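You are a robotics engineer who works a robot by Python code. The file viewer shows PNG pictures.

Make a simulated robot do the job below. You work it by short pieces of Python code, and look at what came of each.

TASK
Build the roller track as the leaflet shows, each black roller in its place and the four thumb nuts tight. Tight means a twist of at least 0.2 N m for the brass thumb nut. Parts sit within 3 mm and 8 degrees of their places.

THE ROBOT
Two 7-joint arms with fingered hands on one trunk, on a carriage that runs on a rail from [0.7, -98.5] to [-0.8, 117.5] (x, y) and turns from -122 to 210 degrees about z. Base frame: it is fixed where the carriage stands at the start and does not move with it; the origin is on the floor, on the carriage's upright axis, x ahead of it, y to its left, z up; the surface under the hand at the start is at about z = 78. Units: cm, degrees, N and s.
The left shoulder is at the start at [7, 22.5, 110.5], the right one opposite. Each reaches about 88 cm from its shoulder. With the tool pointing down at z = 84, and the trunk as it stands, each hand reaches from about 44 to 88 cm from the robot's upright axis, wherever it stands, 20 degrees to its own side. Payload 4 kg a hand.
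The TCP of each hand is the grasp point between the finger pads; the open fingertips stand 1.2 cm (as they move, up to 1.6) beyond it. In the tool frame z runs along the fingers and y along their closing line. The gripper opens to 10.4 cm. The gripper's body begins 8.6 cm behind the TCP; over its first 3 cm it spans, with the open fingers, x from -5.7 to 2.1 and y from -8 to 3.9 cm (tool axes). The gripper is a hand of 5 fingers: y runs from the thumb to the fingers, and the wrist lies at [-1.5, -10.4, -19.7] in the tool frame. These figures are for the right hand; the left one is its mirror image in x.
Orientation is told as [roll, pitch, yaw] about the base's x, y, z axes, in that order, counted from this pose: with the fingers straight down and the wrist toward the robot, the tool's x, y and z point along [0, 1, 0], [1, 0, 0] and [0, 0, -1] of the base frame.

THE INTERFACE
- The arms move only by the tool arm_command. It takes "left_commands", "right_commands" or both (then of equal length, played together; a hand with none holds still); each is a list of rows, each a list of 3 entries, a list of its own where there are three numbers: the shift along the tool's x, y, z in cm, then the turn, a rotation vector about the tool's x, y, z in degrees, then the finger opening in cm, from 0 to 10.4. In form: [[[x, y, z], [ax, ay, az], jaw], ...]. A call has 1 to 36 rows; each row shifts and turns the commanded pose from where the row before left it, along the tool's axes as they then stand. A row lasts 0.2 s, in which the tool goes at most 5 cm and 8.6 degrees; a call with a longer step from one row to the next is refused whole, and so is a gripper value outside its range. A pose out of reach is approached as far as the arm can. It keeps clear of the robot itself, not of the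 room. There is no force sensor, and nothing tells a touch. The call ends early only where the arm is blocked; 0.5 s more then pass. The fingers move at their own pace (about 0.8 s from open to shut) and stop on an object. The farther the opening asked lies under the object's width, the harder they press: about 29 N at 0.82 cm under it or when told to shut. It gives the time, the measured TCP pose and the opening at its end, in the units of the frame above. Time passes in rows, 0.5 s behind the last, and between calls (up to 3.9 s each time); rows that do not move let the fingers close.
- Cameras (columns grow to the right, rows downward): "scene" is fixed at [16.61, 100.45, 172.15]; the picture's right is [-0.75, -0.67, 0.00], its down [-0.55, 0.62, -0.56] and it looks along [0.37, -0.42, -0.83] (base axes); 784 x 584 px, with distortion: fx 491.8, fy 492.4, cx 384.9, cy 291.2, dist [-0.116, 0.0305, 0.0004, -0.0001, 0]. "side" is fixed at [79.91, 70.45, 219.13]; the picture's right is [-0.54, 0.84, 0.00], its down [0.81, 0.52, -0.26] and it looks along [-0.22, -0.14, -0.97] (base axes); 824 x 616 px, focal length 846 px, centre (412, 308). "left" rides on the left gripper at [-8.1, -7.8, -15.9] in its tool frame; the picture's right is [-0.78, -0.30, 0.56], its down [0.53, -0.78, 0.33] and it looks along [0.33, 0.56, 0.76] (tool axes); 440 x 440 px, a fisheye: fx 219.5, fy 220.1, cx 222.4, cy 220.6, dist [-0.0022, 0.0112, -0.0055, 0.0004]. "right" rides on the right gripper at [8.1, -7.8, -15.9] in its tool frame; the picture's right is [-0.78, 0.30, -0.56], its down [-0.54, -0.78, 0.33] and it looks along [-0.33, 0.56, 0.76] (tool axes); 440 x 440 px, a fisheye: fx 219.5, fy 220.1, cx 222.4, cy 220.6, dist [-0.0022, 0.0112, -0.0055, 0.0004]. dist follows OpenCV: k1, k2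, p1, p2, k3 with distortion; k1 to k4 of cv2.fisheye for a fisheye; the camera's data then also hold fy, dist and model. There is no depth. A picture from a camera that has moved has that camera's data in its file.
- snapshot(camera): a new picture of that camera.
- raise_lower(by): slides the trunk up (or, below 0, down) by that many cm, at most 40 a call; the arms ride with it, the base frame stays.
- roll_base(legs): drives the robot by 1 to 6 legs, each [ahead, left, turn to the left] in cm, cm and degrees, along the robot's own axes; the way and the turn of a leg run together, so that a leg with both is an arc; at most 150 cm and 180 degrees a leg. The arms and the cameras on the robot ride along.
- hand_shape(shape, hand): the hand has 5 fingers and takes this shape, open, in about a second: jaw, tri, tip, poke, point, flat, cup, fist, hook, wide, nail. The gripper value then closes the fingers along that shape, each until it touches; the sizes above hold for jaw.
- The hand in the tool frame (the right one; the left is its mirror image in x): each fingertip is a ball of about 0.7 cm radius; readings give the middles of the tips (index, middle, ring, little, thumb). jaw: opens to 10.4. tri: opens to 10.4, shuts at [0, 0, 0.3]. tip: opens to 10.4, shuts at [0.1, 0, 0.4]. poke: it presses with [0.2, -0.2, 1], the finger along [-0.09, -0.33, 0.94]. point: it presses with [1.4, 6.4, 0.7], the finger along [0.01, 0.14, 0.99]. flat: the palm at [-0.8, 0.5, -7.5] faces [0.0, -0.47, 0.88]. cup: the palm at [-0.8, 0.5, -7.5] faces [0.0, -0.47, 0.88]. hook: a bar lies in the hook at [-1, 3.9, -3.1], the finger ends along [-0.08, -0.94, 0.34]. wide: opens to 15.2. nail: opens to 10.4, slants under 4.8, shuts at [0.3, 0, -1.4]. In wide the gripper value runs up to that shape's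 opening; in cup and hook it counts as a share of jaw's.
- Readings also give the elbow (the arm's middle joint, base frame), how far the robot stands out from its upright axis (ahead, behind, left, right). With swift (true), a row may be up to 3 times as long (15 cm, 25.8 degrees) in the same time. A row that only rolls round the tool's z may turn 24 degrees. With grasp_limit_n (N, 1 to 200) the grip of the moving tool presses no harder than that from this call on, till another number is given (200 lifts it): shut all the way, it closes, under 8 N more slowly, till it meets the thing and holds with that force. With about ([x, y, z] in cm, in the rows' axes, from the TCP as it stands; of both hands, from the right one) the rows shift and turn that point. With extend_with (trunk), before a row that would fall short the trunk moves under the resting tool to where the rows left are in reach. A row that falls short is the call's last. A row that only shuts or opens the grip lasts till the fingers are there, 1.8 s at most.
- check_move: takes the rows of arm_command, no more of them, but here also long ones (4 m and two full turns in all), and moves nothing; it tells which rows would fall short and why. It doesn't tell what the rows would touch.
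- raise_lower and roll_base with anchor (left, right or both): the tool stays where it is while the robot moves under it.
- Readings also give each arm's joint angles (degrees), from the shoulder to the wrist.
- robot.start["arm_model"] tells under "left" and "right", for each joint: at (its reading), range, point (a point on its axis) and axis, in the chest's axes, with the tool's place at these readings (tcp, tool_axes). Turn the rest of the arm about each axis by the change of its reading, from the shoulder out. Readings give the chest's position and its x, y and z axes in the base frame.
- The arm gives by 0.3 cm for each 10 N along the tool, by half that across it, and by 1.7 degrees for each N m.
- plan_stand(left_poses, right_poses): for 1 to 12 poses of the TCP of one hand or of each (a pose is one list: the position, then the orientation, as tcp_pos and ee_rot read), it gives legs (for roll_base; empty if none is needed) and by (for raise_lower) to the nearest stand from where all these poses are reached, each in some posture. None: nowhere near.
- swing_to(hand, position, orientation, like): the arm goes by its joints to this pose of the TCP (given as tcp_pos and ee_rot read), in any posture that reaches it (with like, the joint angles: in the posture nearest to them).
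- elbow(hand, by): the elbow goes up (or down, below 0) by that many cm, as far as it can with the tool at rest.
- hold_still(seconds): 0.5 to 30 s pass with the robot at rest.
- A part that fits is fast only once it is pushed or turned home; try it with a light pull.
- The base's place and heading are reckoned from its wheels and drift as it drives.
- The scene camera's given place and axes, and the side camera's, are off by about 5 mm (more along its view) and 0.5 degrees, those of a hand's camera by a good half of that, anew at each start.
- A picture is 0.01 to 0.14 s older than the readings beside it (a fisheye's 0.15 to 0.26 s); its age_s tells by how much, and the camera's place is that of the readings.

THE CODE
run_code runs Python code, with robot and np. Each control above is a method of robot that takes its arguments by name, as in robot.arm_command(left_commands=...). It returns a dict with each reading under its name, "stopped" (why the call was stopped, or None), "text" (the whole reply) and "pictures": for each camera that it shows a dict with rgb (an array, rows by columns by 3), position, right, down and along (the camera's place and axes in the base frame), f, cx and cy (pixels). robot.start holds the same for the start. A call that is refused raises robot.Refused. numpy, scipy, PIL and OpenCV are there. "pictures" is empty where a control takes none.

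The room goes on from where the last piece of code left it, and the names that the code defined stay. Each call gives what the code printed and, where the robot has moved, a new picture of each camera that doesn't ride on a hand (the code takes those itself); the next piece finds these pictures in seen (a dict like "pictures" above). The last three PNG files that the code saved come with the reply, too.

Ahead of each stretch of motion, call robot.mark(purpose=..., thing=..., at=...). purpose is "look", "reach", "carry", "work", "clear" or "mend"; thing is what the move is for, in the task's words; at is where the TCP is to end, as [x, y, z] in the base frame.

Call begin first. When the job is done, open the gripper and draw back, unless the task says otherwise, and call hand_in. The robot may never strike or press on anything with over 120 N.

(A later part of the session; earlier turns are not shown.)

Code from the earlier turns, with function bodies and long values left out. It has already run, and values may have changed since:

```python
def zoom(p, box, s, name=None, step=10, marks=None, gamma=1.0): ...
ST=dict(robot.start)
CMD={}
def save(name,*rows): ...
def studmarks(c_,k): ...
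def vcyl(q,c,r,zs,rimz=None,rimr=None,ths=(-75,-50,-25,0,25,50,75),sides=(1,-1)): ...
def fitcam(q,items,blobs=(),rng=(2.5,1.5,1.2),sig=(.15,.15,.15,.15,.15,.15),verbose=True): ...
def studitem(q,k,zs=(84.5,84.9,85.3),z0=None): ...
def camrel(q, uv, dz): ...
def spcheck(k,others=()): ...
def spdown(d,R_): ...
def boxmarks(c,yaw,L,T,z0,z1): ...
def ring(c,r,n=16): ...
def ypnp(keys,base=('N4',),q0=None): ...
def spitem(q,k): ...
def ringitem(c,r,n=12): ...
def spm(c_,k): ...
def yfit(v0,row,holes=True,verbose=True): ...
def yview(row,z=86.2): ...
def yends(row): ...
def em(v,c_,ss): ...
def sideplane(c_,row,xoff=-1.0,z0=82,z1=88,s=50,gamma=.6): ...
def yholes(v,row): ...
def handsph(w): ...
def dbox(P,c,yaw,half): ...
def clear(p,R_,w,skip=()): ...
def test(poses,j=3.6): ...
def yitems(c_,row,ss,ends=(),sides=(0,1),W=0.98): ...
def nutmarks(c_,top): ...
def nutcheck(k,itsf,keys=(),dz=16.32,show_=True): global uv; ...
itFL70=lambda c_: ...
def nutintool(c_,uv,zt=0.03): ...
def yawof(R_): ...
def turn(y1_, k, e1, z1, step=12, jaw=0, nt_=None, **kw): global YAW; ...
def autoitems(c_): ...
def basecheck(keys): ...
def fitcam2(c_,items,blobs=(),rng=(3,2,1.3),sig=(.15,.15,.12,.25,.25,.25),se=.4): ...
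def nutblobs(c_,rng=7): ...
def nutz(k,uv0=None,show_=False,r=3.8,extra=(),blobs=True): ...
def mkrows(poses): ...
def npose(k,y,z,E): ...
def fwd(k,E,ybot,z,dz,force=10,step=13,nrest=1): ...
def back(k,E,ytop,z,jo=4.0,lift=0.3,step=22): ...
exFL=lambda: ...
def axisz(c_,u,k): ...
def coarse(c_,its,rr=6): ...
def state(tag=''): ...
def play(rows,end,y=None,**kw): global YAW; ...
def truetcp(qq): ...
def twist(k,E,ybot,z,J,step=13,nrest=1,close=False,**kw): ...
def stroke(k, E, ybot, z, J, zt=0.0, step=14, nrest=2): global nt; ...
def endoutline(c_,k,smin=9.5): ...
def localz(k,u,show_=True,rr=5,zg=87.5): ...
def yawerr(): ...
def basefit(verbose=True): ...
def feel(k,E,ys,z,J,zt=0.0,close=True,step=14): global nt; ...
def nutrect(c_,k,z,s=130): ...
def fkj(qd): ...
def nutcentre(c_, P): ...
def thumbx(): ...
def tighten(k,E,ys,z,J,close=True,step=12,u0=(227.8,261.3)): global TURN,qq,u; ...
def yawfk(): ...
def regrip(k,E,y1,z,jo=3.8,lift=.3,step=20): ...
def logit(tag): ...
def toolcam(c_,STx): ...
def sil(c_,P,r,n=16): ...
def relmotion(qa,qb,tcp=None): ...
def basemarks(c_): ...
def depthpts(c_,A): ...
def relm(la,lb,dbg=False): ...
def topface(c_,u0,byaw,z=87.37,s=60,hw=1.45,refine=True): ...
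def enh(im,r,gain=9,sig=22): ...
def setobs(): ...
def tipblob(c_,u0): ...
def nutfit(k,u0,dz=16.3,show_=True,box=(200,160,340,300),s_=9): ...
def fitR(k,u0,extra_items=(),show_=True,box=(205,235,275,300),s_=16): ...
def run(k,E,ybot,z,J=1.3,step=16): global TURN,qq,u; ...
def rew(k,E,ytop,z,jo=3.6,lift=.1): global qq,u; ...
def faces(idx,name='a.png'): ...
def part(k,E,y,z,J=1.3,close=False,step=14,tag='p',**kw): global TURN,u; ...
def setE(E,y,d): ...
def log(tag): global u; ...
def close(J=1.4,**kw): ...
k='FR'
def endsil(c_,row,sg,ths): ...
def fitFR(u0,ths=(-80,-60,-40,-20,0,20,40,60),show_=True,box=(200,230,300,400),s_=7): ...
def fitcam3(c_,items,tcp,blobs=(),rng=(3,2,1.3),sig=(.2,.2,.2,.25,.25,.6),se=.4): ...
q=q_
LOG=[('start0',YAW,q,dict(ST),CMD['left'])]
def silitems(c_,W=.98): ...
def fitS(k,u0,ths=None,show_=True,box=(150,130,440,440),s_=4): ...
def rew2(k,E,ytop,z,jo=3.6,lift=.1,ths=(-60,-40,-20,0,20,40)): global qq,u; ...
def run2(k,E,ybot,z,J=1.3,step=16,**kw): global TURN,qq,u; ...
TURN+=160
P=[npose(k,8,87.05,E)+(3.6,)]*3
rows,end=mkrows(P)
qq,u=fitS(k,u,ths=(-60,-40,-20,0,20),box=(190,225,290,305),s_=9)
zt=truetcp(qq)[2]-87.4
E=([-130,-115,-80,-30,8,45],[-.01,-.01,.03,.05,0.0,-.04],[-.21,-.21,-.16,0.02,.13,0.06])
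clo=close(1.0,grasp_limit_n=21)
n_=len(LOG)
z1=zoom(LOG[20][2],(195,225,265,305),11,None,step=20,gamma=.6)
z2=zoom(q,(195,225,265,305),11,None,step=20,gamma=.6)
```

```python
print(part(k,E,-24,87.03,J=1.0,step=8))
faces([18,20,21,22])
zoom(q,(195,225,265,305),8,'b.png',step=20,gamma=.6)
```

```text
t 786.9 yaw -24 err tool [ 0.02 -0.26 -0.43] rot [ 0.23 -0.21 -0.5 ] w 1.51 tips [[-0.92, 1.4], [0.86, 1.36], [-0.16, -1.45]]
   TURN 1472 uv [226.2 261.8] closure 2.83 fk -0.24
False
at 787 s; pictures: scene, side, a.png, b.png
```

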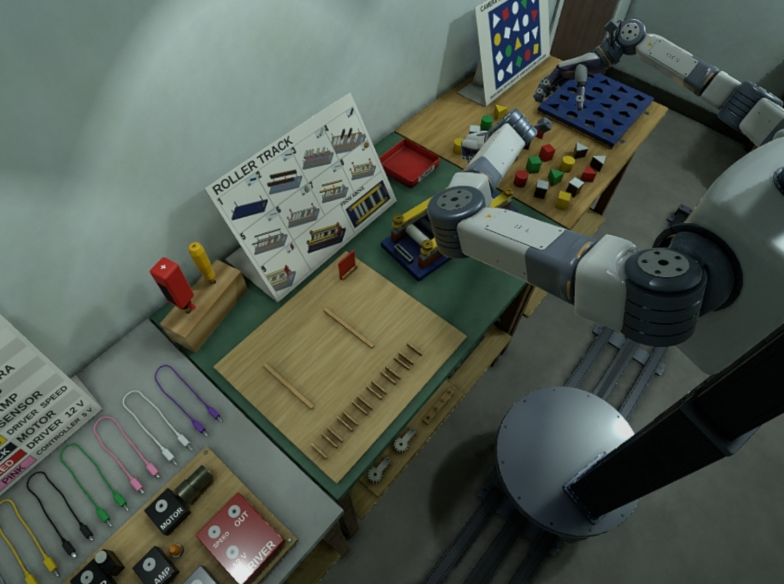

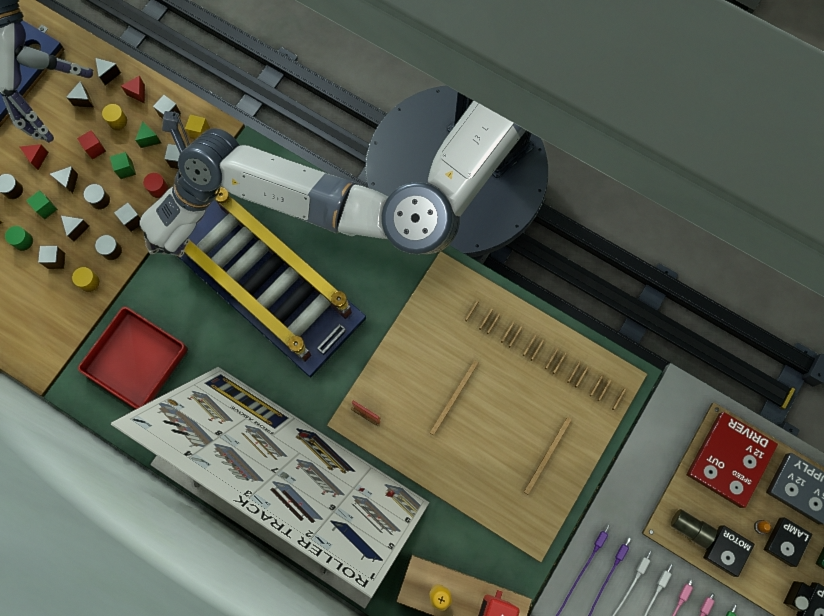

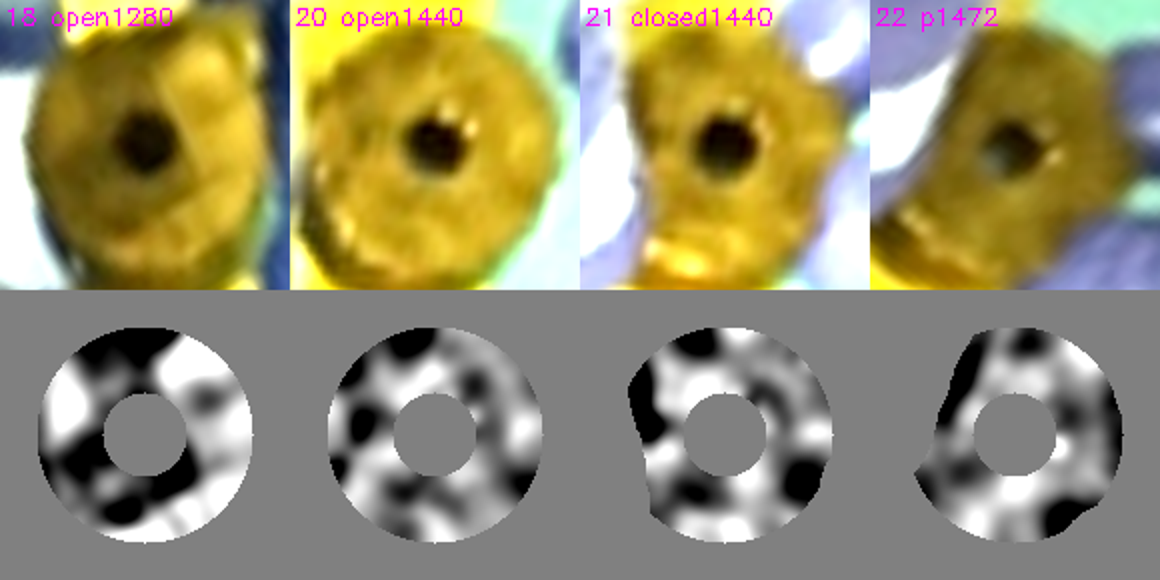

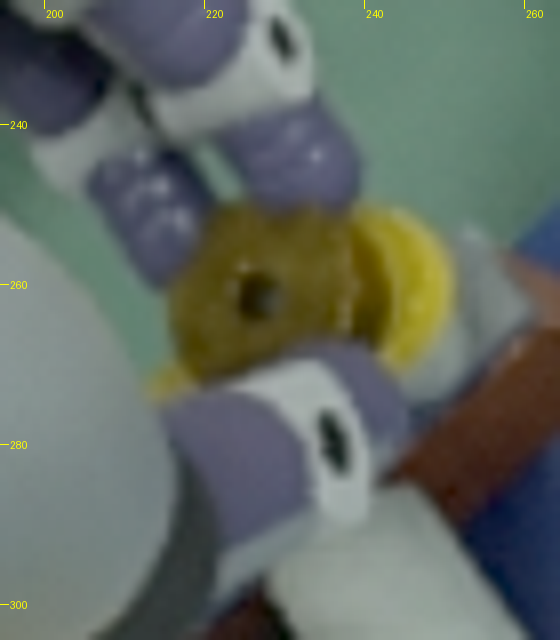

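```python
print(ST['left_fingertips'])
qq,u=fitS(k,u,ths=(-40,-20,0,20,40),box=(190,225,290,305),s_=9); zt=truetcp(qq)[2]-87.42; print(zt,nutintool(q,u,zt).round(2))
for i in (3,5,7,9,11,13,15,17,19,21,22): print(LOG[i][0],np.array(LOG[i][3]['left_fingertips'])[[0,1,4]].tolist())
```

```text
[[-0.92, 1.4, 0.28], [0.86, 1.36, 0.32], [2.56, -0.32, -6.6], [3.77, -0.64, -7.04], [-0.16, -1.45, 0.18]]
cam [-0.07 -0.12 -0.05  0.06 -0.43  0.35] [(5, 0.18), (11, 0.16), (11, 0.27), (5, 0.43), (11, 0.41)] []
uv [226.21 261.83] rel [ 0.11  0.11 87.32] axis (np.float64(87.53), array([-0.02,  0.06])) tcp [60.47 12.71 87.45] cmd [60.6  12.72 87.03]
0.027202950672887027 [0.15 0.15 0.03]
t160 [[-0.92, 1.38, 0.33], [0.97, 1.51, 0.27], [-0.27, -1.84, 0.38]]
run320 [[-0.83, 1.54, 0.29], [0.88, 1.37, 0.3], [-0.19, -1.59, 0.29]]
run480 [[-0.81, 1.52, 0.27], [0.85, 1.35, 0.33], [0.03, -1.83, 0.34]]
run640 [[-0.85, 1.66, 0.4], [0.92, 1.43, 0.27], [-0.06, -1.62, 0.21]]
run800 [[-0.84, 1.5, 0.47], [0.9, 1.28, 0.28], [-0.13, -1.73, 0.26]]
run960 [[-0.87, 1.35, 0.27], [0.91, 1.51, 0.39], [-0.13, -1.76, 0.2]]
run1120 [[-0.92, 1.55, 0.45], [0.91, 1.47, 0.26], [-0.07, -1.73, 0.35]]
run1280 [[-0.87, 1.47, 0.37], [0.85, 1.53, 0.38], [-0.17, -1.65, 0.27]]
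run1440 [[-0.89, 1.46, 0.29], [1.01, 1.32, 0.31], [-0.08, -1.71, 0.29]]
closed1440 [[-0.82, 1.4, 0.35], [0.91, 1.47, 0.34], [0.0, -1.39, 0.24]]
p1472 [[-0.92, 1.4, 0.28], [0.86, 1.36, 0.32], [-0.16, -1.45, 0.18]]
at 787 s; pictures: a.png
```

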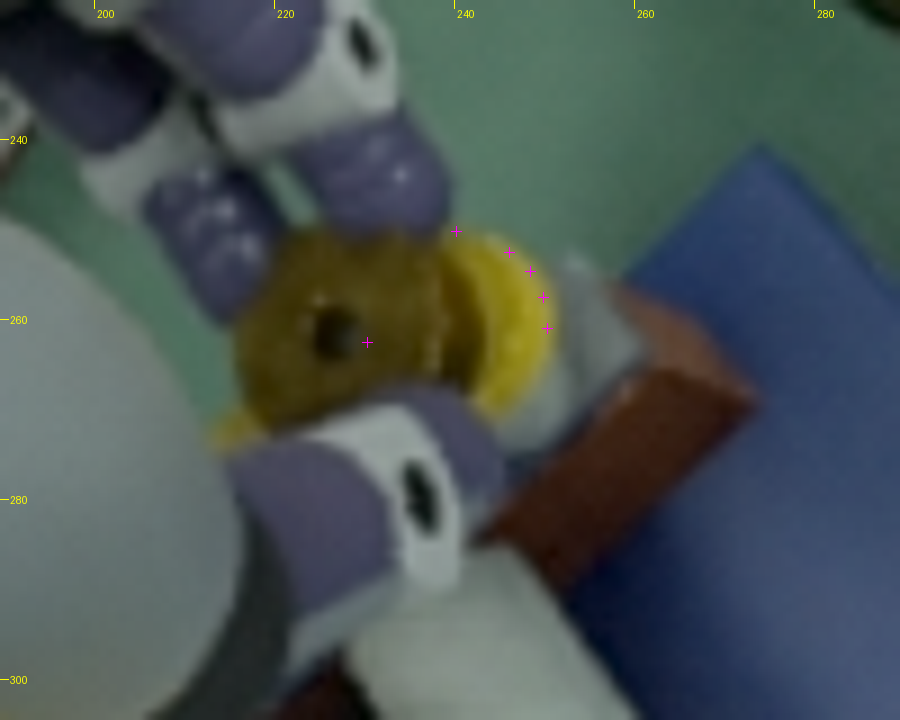

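```python
E=([-60,-24,8,45],[.18,.16,0.02,-.04],[0.0,.12,.23,0.15])
p0,R0_=CMD['left']; P=[(p0,R0_,3.4)]+[npose(k,y,87.05,E)+(3.4,) for y in (-16,-3,5,5,5,5)]; rows,end=mkrows(P); play(rows,end,5)
log('open'); qq,u=fitS(k,u,ths=(-60,-40,-20,0,20),box=(190,225,290,305),s_=9); zt=truetcp(qq)[2]-87.42; print(zt,nutintool(q,u,zt).round(2))
faces([20,21,22,23],'b.png')
```

```text
t 789.1 yaw 5 err tool [ 0.03 -0.04 -0.58] rot [ 0.11 -0.09 -0.2 ] w 3.31 tips [[-0.95, 2.45], [0.97, 2.53], [-0.03, -2.53]]
    23 open1472 uv [229.7 261.8] in tool [-0.15 -0.01] closure 5.02 z 87.63
cam [ 0.06 -0.1  -0.1  -0.1  -0.23  0.23] [(8, 0.16), (8, 0.1), (5, 0.16), (11, 0.22)] []
uv [229.68 261.76] rel [ 0.03  0.07 87.54] axis (np.float64(87.65), array([-0.02,  0.01])) tcp [60.63 12.89 87.59] cmd [60.61 12.88 87.05]
0.17235746219489556 [-0.07  0.07  0.17]
at 789 s; pictures: scene, side, a.png, b.png
```

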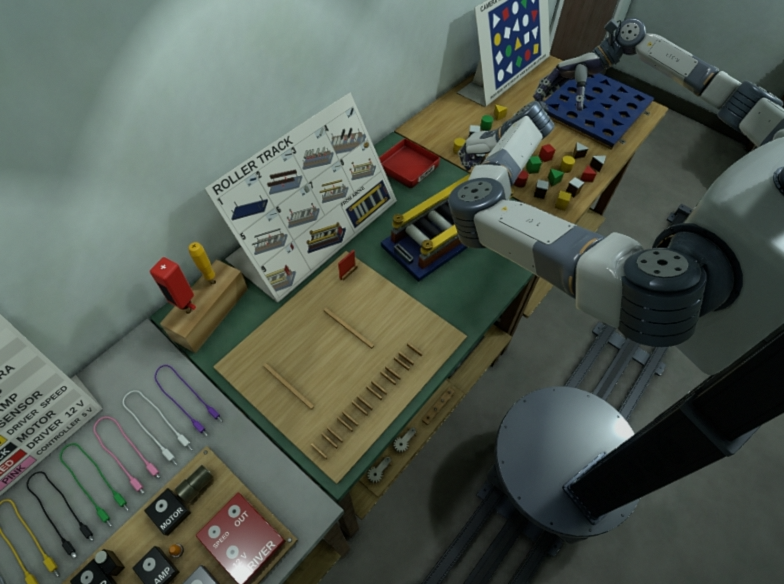

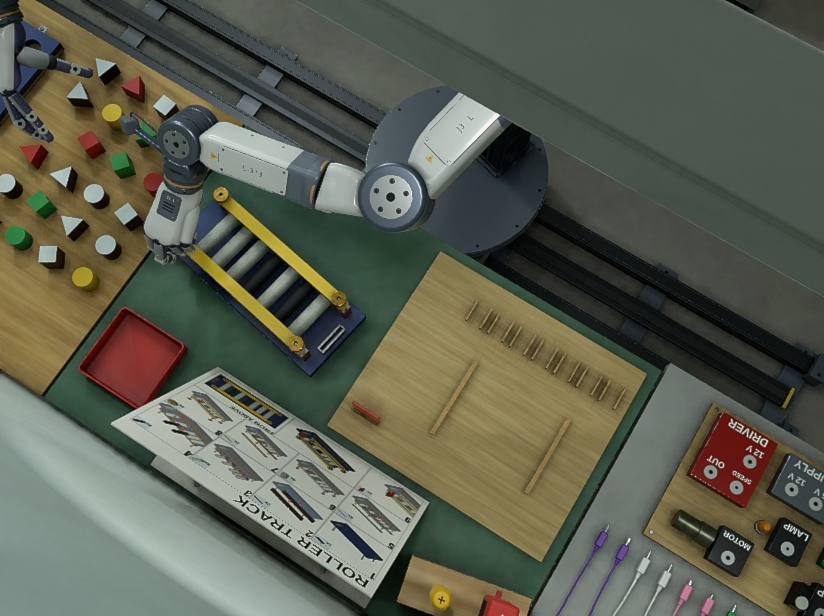

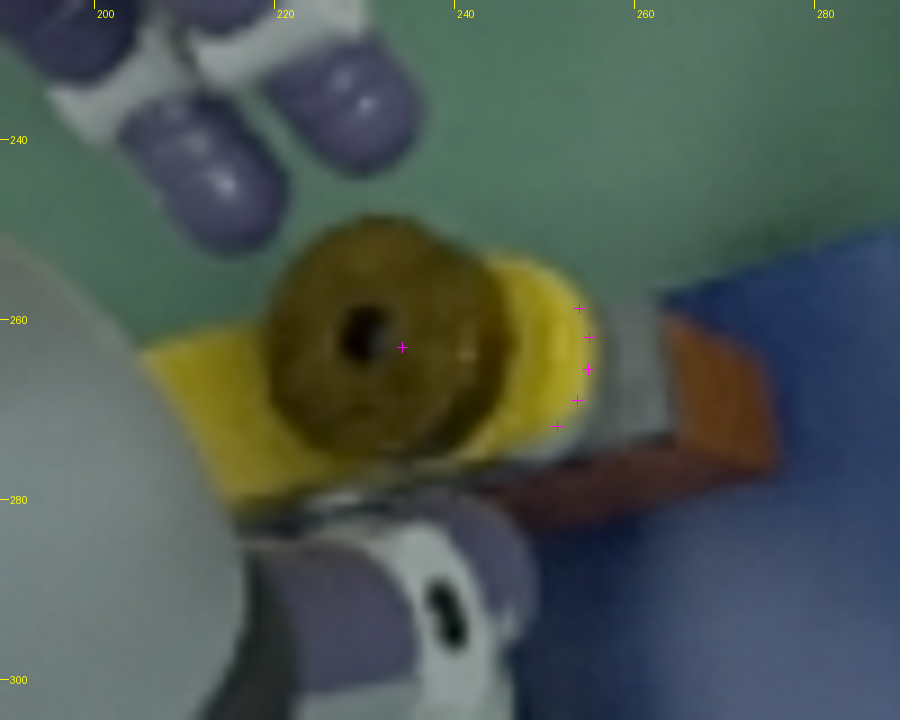

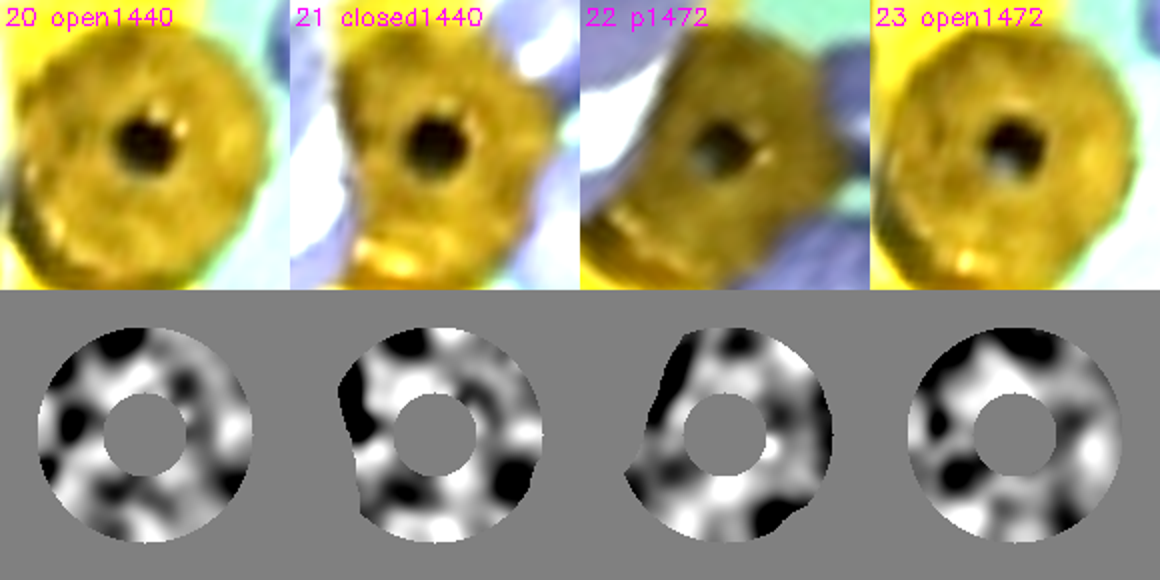

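```python
E=([-60,-24,8,45],[.16,.14,0.02,-.04],[-.03,.08,.18,0.15])
P=[npose(k,5,86.93,E)+(3.4,)]*2; rows,end=mkrows(P); play(rows,end,5)
clo=close(1.0,grasp_limit_n=21); qq,u=fitS(k,u,ths=(-60,-40,-20,0,20),box=(190,225,290,305),s_=9); print(ST['left_fingertips'])
```

```text
t 789.6 yaw 5 err tool [-0.02 -0.05 -0.34] rot [ 0.11 -0.09 -0.2 ] w 3.31 tips [[-0.95, 2.45], [0.97, 2.53], [-0.03, -2.53]]
t 790.7 yaw 5 err tool [ 0.17 -0.17 -0.52] rot [ 0.11 -0.09 -0.2 ] w 1.29 tips [[-0.94, 1.44], [0.93, 1.3], [0.16, -1.35]]
    24 closed1472 uv [228.5 261.1] in tool [-0.07  0.1 ] closure 2.72 z 87.45
cam [ 0.2  -0.15 -0.04 -0.11 -0.23  0.19] [(8, 0.19), (8, 0.08), (5, 0.15), (11, 0.18)] []
uv [228.45 261.14] rel [ 0.09  0.14 87.33] axis (np.float64(87.58), array([-0.02,  0.01])) tcp [60.59 12.87 87.39] cmd [60.6  12.83 86.93]
[[-0.94, 1.44, 0.43], [0.93, 1.3, 0.26], [2.59, -0.8, -6.06], [3.59, -0.8, -6.59], [0.16, -1.35, 0.28]]
at 791 s; pictures: scene, side, a.png
```

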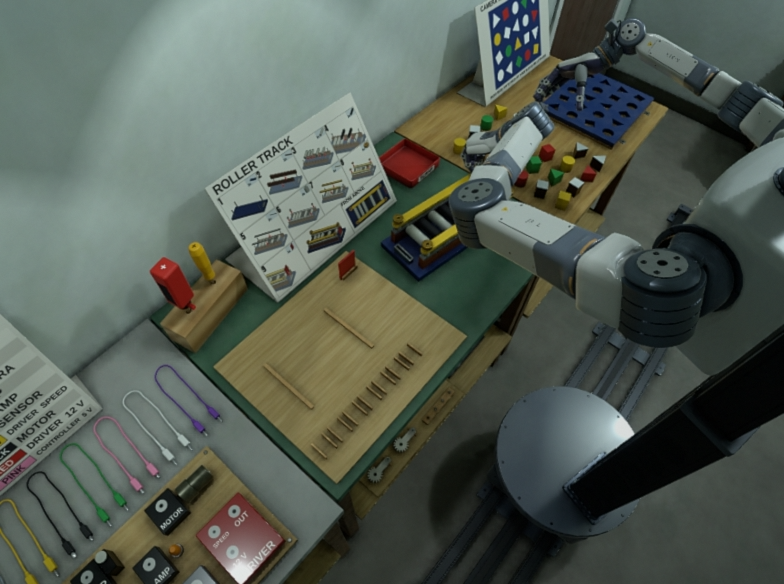

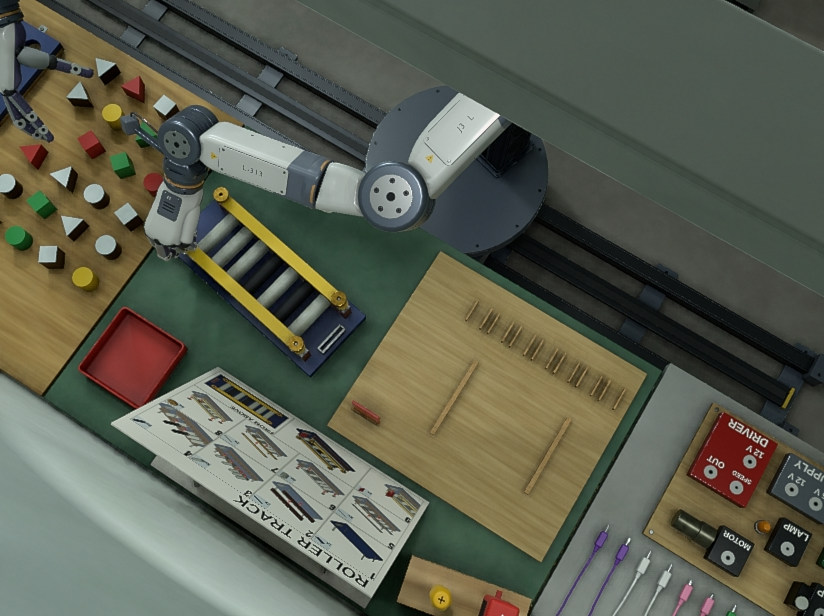

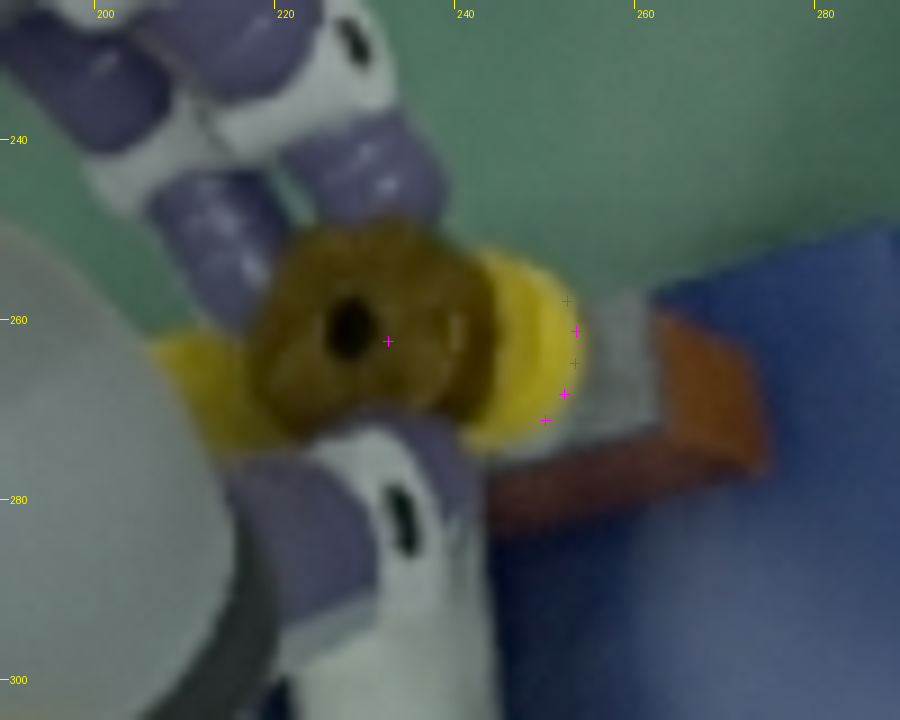

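```python
print(part(k,E,-23,86.96,J=1.0,step=7))
print(ST['left_fingertips'])
faces([21,22,23,24,25])
zoom(q,(195,225,265,305),8,'b.png',step=20,gamma=.6)
```

```text
t 792.4 yaw -23 err tool [ 0.06 -0.18 -0.59] rot [ 0.   0.  -0.6] w 1.35 tips [[-0.94, 1.44], [0.93, 1.3], [-0.02, -1.46]]
   TURN 1500 uv [228.8 261.4] closure 2.83 fk -0.29
False
[[-0.94, 1.44, 0.43], [0.93, 1.3, 0.26], [2.48, -0.39, -6.66], [3.68, -0.63, -7.09], [-0.02, -1.46, 0.32]]
at 792 s; pictures: scene, side, a.png, b.png
```

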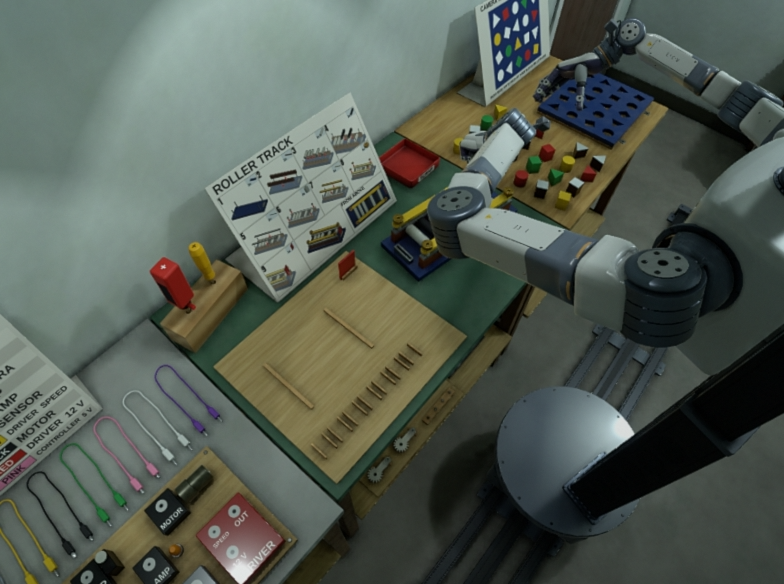

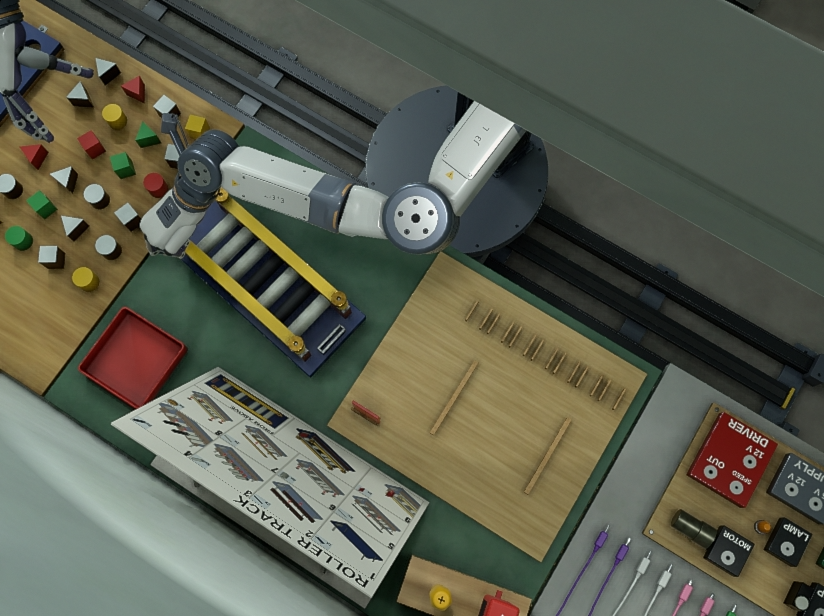

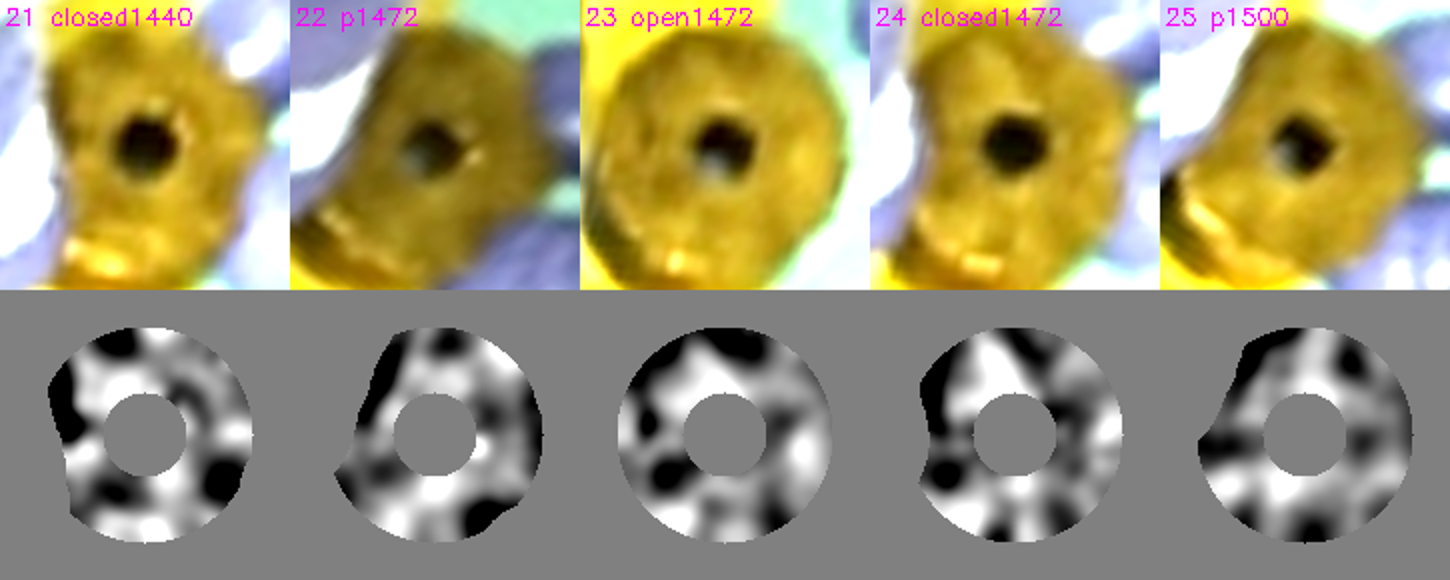

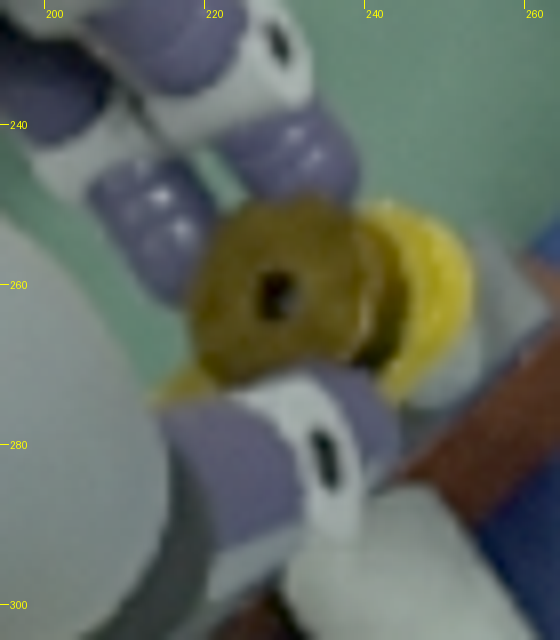

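```python
print(part(k,E,-51,86.98,J=1.0,step=7))
print(ST['left_fingertips'])
faces([21,22,24,25,26])
zoom(q,(195,225,265,305),8,'b.png',step=20,gamma=.6)
```

```text
t 793.8 yaw -51 err tool [ 0.23 -0.21 -0.56] rot [ 0.   0.  -0.6] w 1.29 tips [[-0.88, 1.51], [0.93, 1.3], [-0.12, -1.52]]
   TURN 1528 uv [229.3 261.3] closure 2.92 fk -0.43
False
[[-0.88, 1.51, 0.47], [0.93, 1.3, 0.26], [2.48, -0.39, -6.66], [3.68, -0.63, -7.09], [-0.12, -1.52, 0.26]]
at 794 s; pictures: scene, side, a.png, b.png
```

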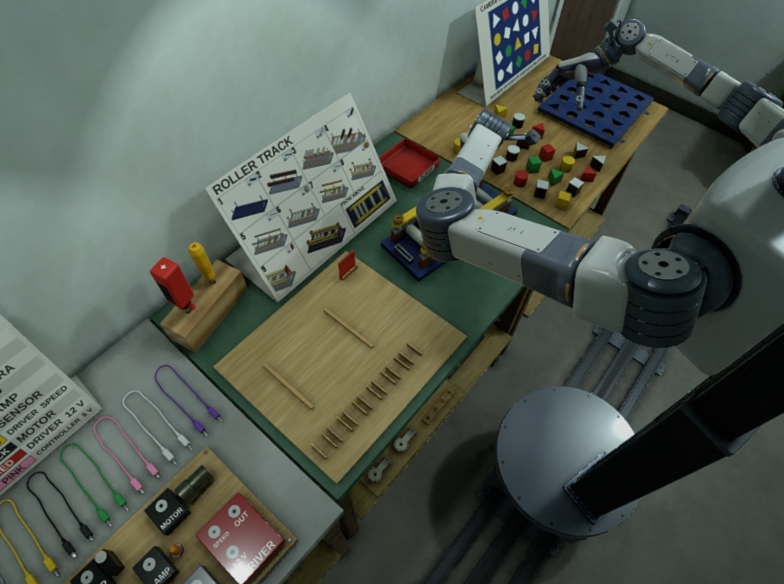

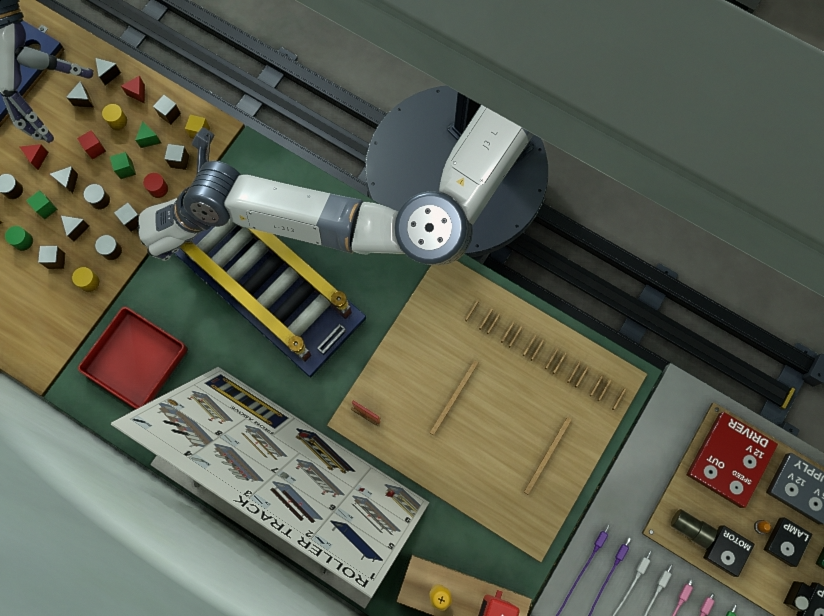

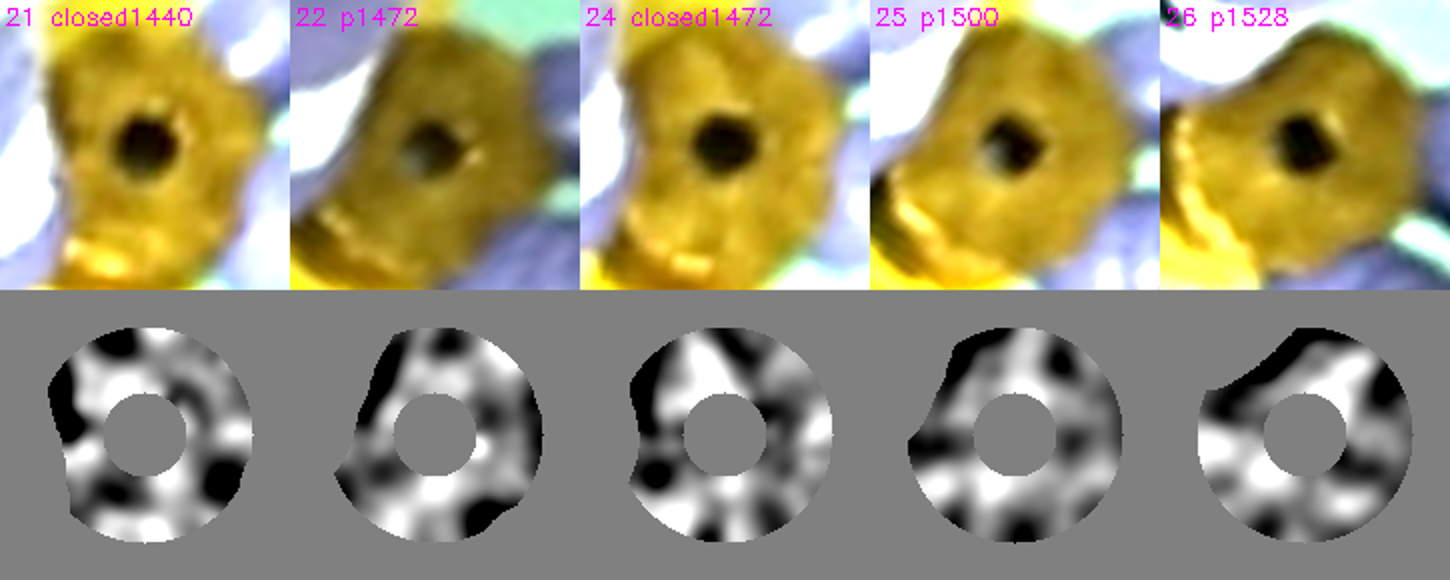

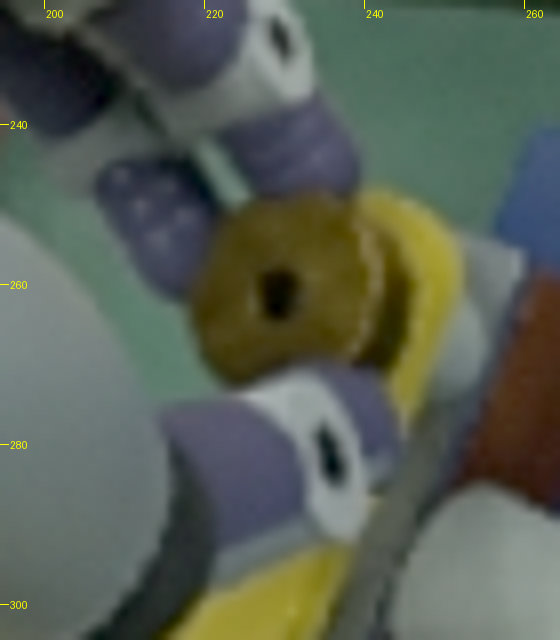

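```python
E=([-60,-24,8,45],[.10,.11,0.02,-.04],[-.04,.04,.15,0.08])
p0,R0_=CMD['left']; P=[(p0,R0_,3.4)]+[npose(k,y,z,E)+(3.4,) for y,z in ((-43,87.05),(-22,87.15),(0,87.22),(22,87.24),(38,87.22),(45,87.2),(45,87.2),(45,87.2),(45,87.2))]; rows,end=mkrows(P); play(rows,end,45)
log('open'); qq,u=fitS(k,u,ths=(-60,-40,-20,0,20,40),box=(190,225,290,305),s_=9); zt=truetcp(qq)[2]-87.42; print(zt,nutintool(q,u,zt).round(2))
```

```text
t 796.8 yaw 45 err tool [ 0.2   0.1  -0.45] rot [ 0.07  0.07 -0.5 ] w 3.6 tips [[-0.91, 2.46], [0.91, 2.42], [0.0, -2.53]]
    27 open1528 uv [229.3 263.1] in tool [-0.06 -0.16] closure 4.97 z 87.65
cam [ 0.13 -0.02 -0.09 -0.   -0.08  0.51] [(6, 0.21), (14, 0.21)] []
uv [229.34 263.06] rel [-0.03  0.03 87.51] axis (np.float64(87.56), array([-0.03, -0.  ])) tcp [60.66 12.85 87.55] cmd [60.57 12.72 87.2 ]
0.12754430134820893 [ 0.   -0.1   0.13]
at 797 s; pictures: scene, side, a.png
```

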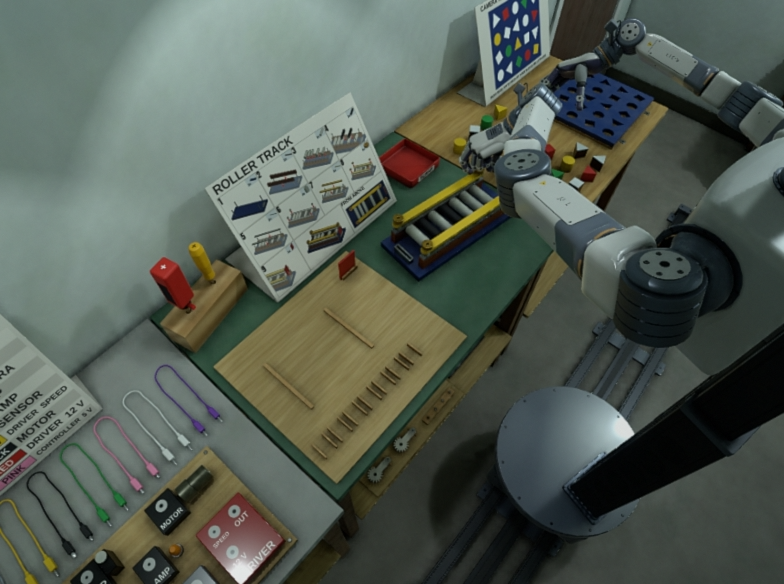

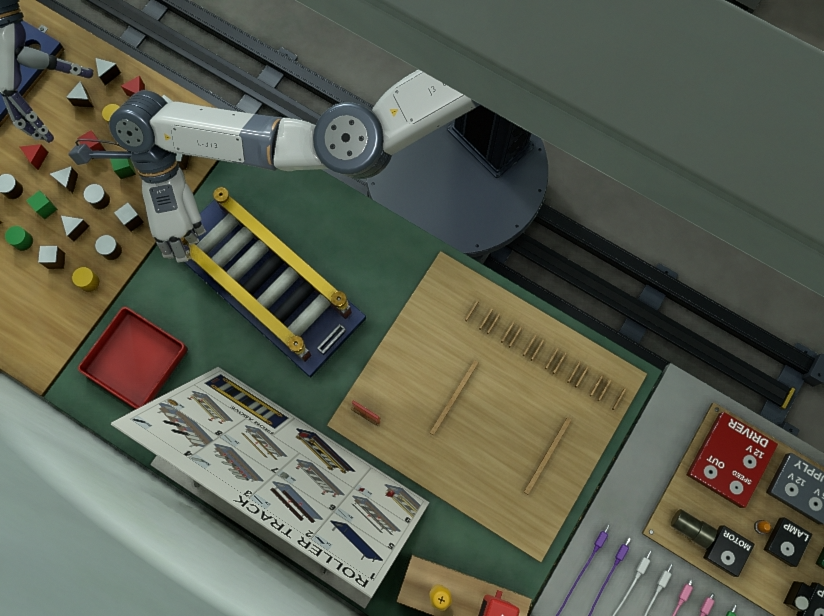

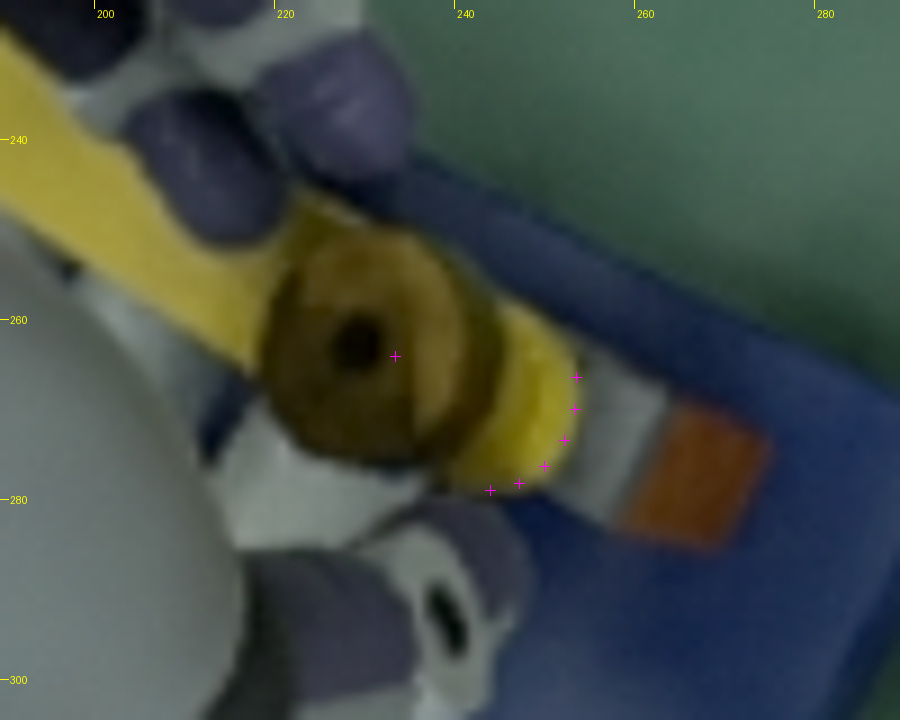

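```python
E=([-60,-24,8,45],[.10,.11,0.01,-.09],[-.04,.04,.12,0.0])
P=[npose(k,45,87.17,E)+(3.4,),npose(k,45,87.17,E)+(1.0,)]+[npose(k,y,z,E)+(1.0,) for y,z in ((34,87.16),(23,87.13),(12,87.09),(1,87.05),(-11,87.02),(-23,87.0),(-23,87.0),(-23,87.0))]
rows,end=mkrows(P); play(rows,end,-23,grasp_limit_n=17); TURN+=68
log('p'); print(ST['left_fingertips']); faces([22,25,26,27,28])
zoom(q,(195,225,265,305),8,'b.png',step=20,gamma=.6)
```

```text
t 799.2 yaw -23 err tool [ 0.11 -0.35 -0.59] rot [ 0.5 -0.1 -0.1] w 1.9 tips [[-0.9, 1.65], [0.98, 1.34], [-0.46, -1.58]]
    28 p1596 uv [229.2 260.7] in tool [-0.16  0.12] closure 3.08 z 87.59
[[-0.9, 1.65, 0.34], [0.98, 1.34, 0.11], [2.6, -0.57, -6.51], [3.75, -0.48, -6.96], [-0.46, -1.58, 0.15]]
at 799 s; pictures: scene, side, a.png, b.png
```

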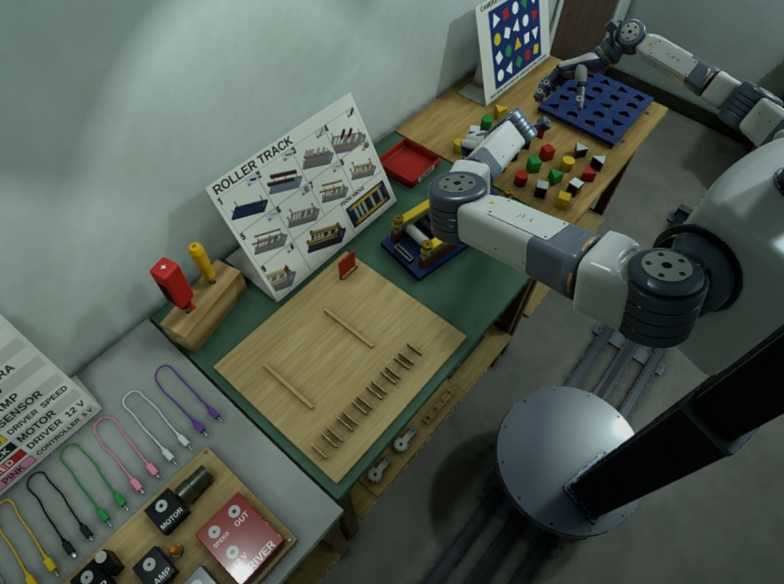

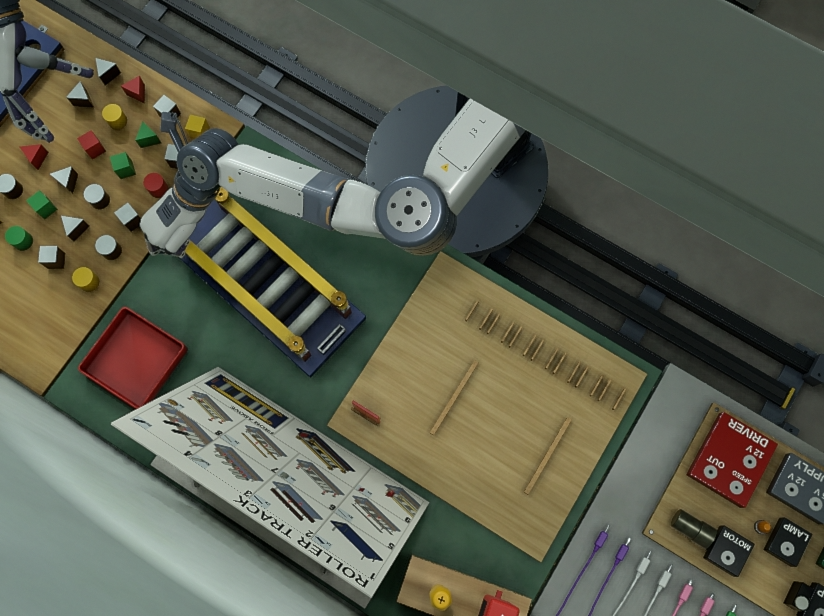

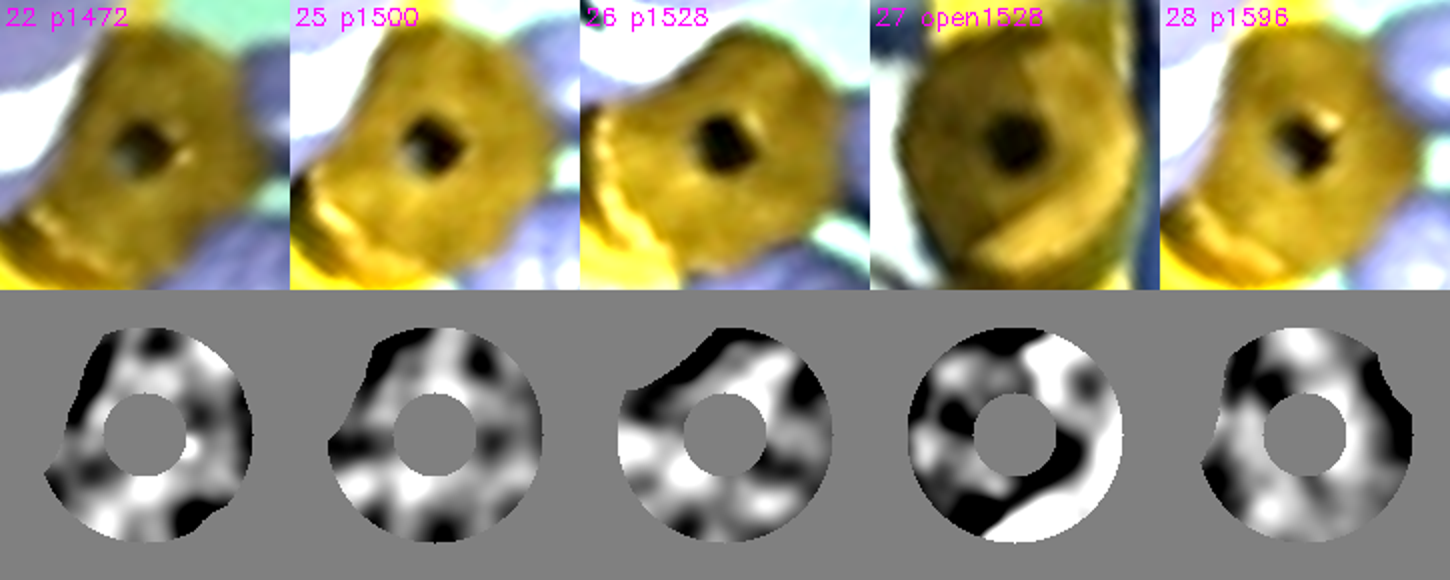

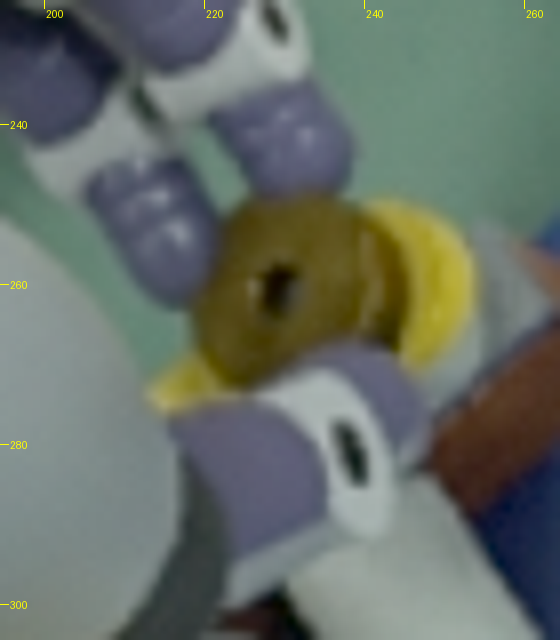

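```python
rows,end=mkrows([CMD['left']+(3.4,)]*2); play(rows,end)
log('open'); relm(LOG[28],LOG[29]); faces([25,26,28,29])
qq,u=fitS(k,u,ths=(-40,-20,0,20,40),show_=False); zt=truetcp(qq)[2]-87.40; print(zt,nutintool(q,u,zt).round(2))
```

```text
t 801.3 yaw -23 err tool [ 0.09 -0.04 -0.44] rot [ 0.28 -0.12 -0.3 ] w 3.5 tips [[-0.9, 2.37], [0.96, 2.4], [-0.04, -2.52]]
    29 open1596 uv [228.5 263.3] in tool [ 0.01 -0.13] closure 4.90 z 87.44
p1596->open1596 d [ 0.08 -0.18 -0.03] tilt [-0.31 -0.09] YAW -0.891 +- 0.022 n 0 63 res 0.20
cam [-0.12 -0.21 -0.02  0.21 -0.38 -0.03] [(6, 0.44), (11, 0.18), (11, 0.22), (4, 0.73), (12, 0.25)] []
uv [228.46 263.31] rel [ 0.    0.01 87.32] axis (np.float64(87.33), array([-0.  ,  0.01])) tcp [60.65 12.61 87.45] cmd [60.67 12.73 87.  ]
0.04508424127416788 [ 0.03 -0.11  0.05]
at 801 s; pictures: scene, side, a.png
```

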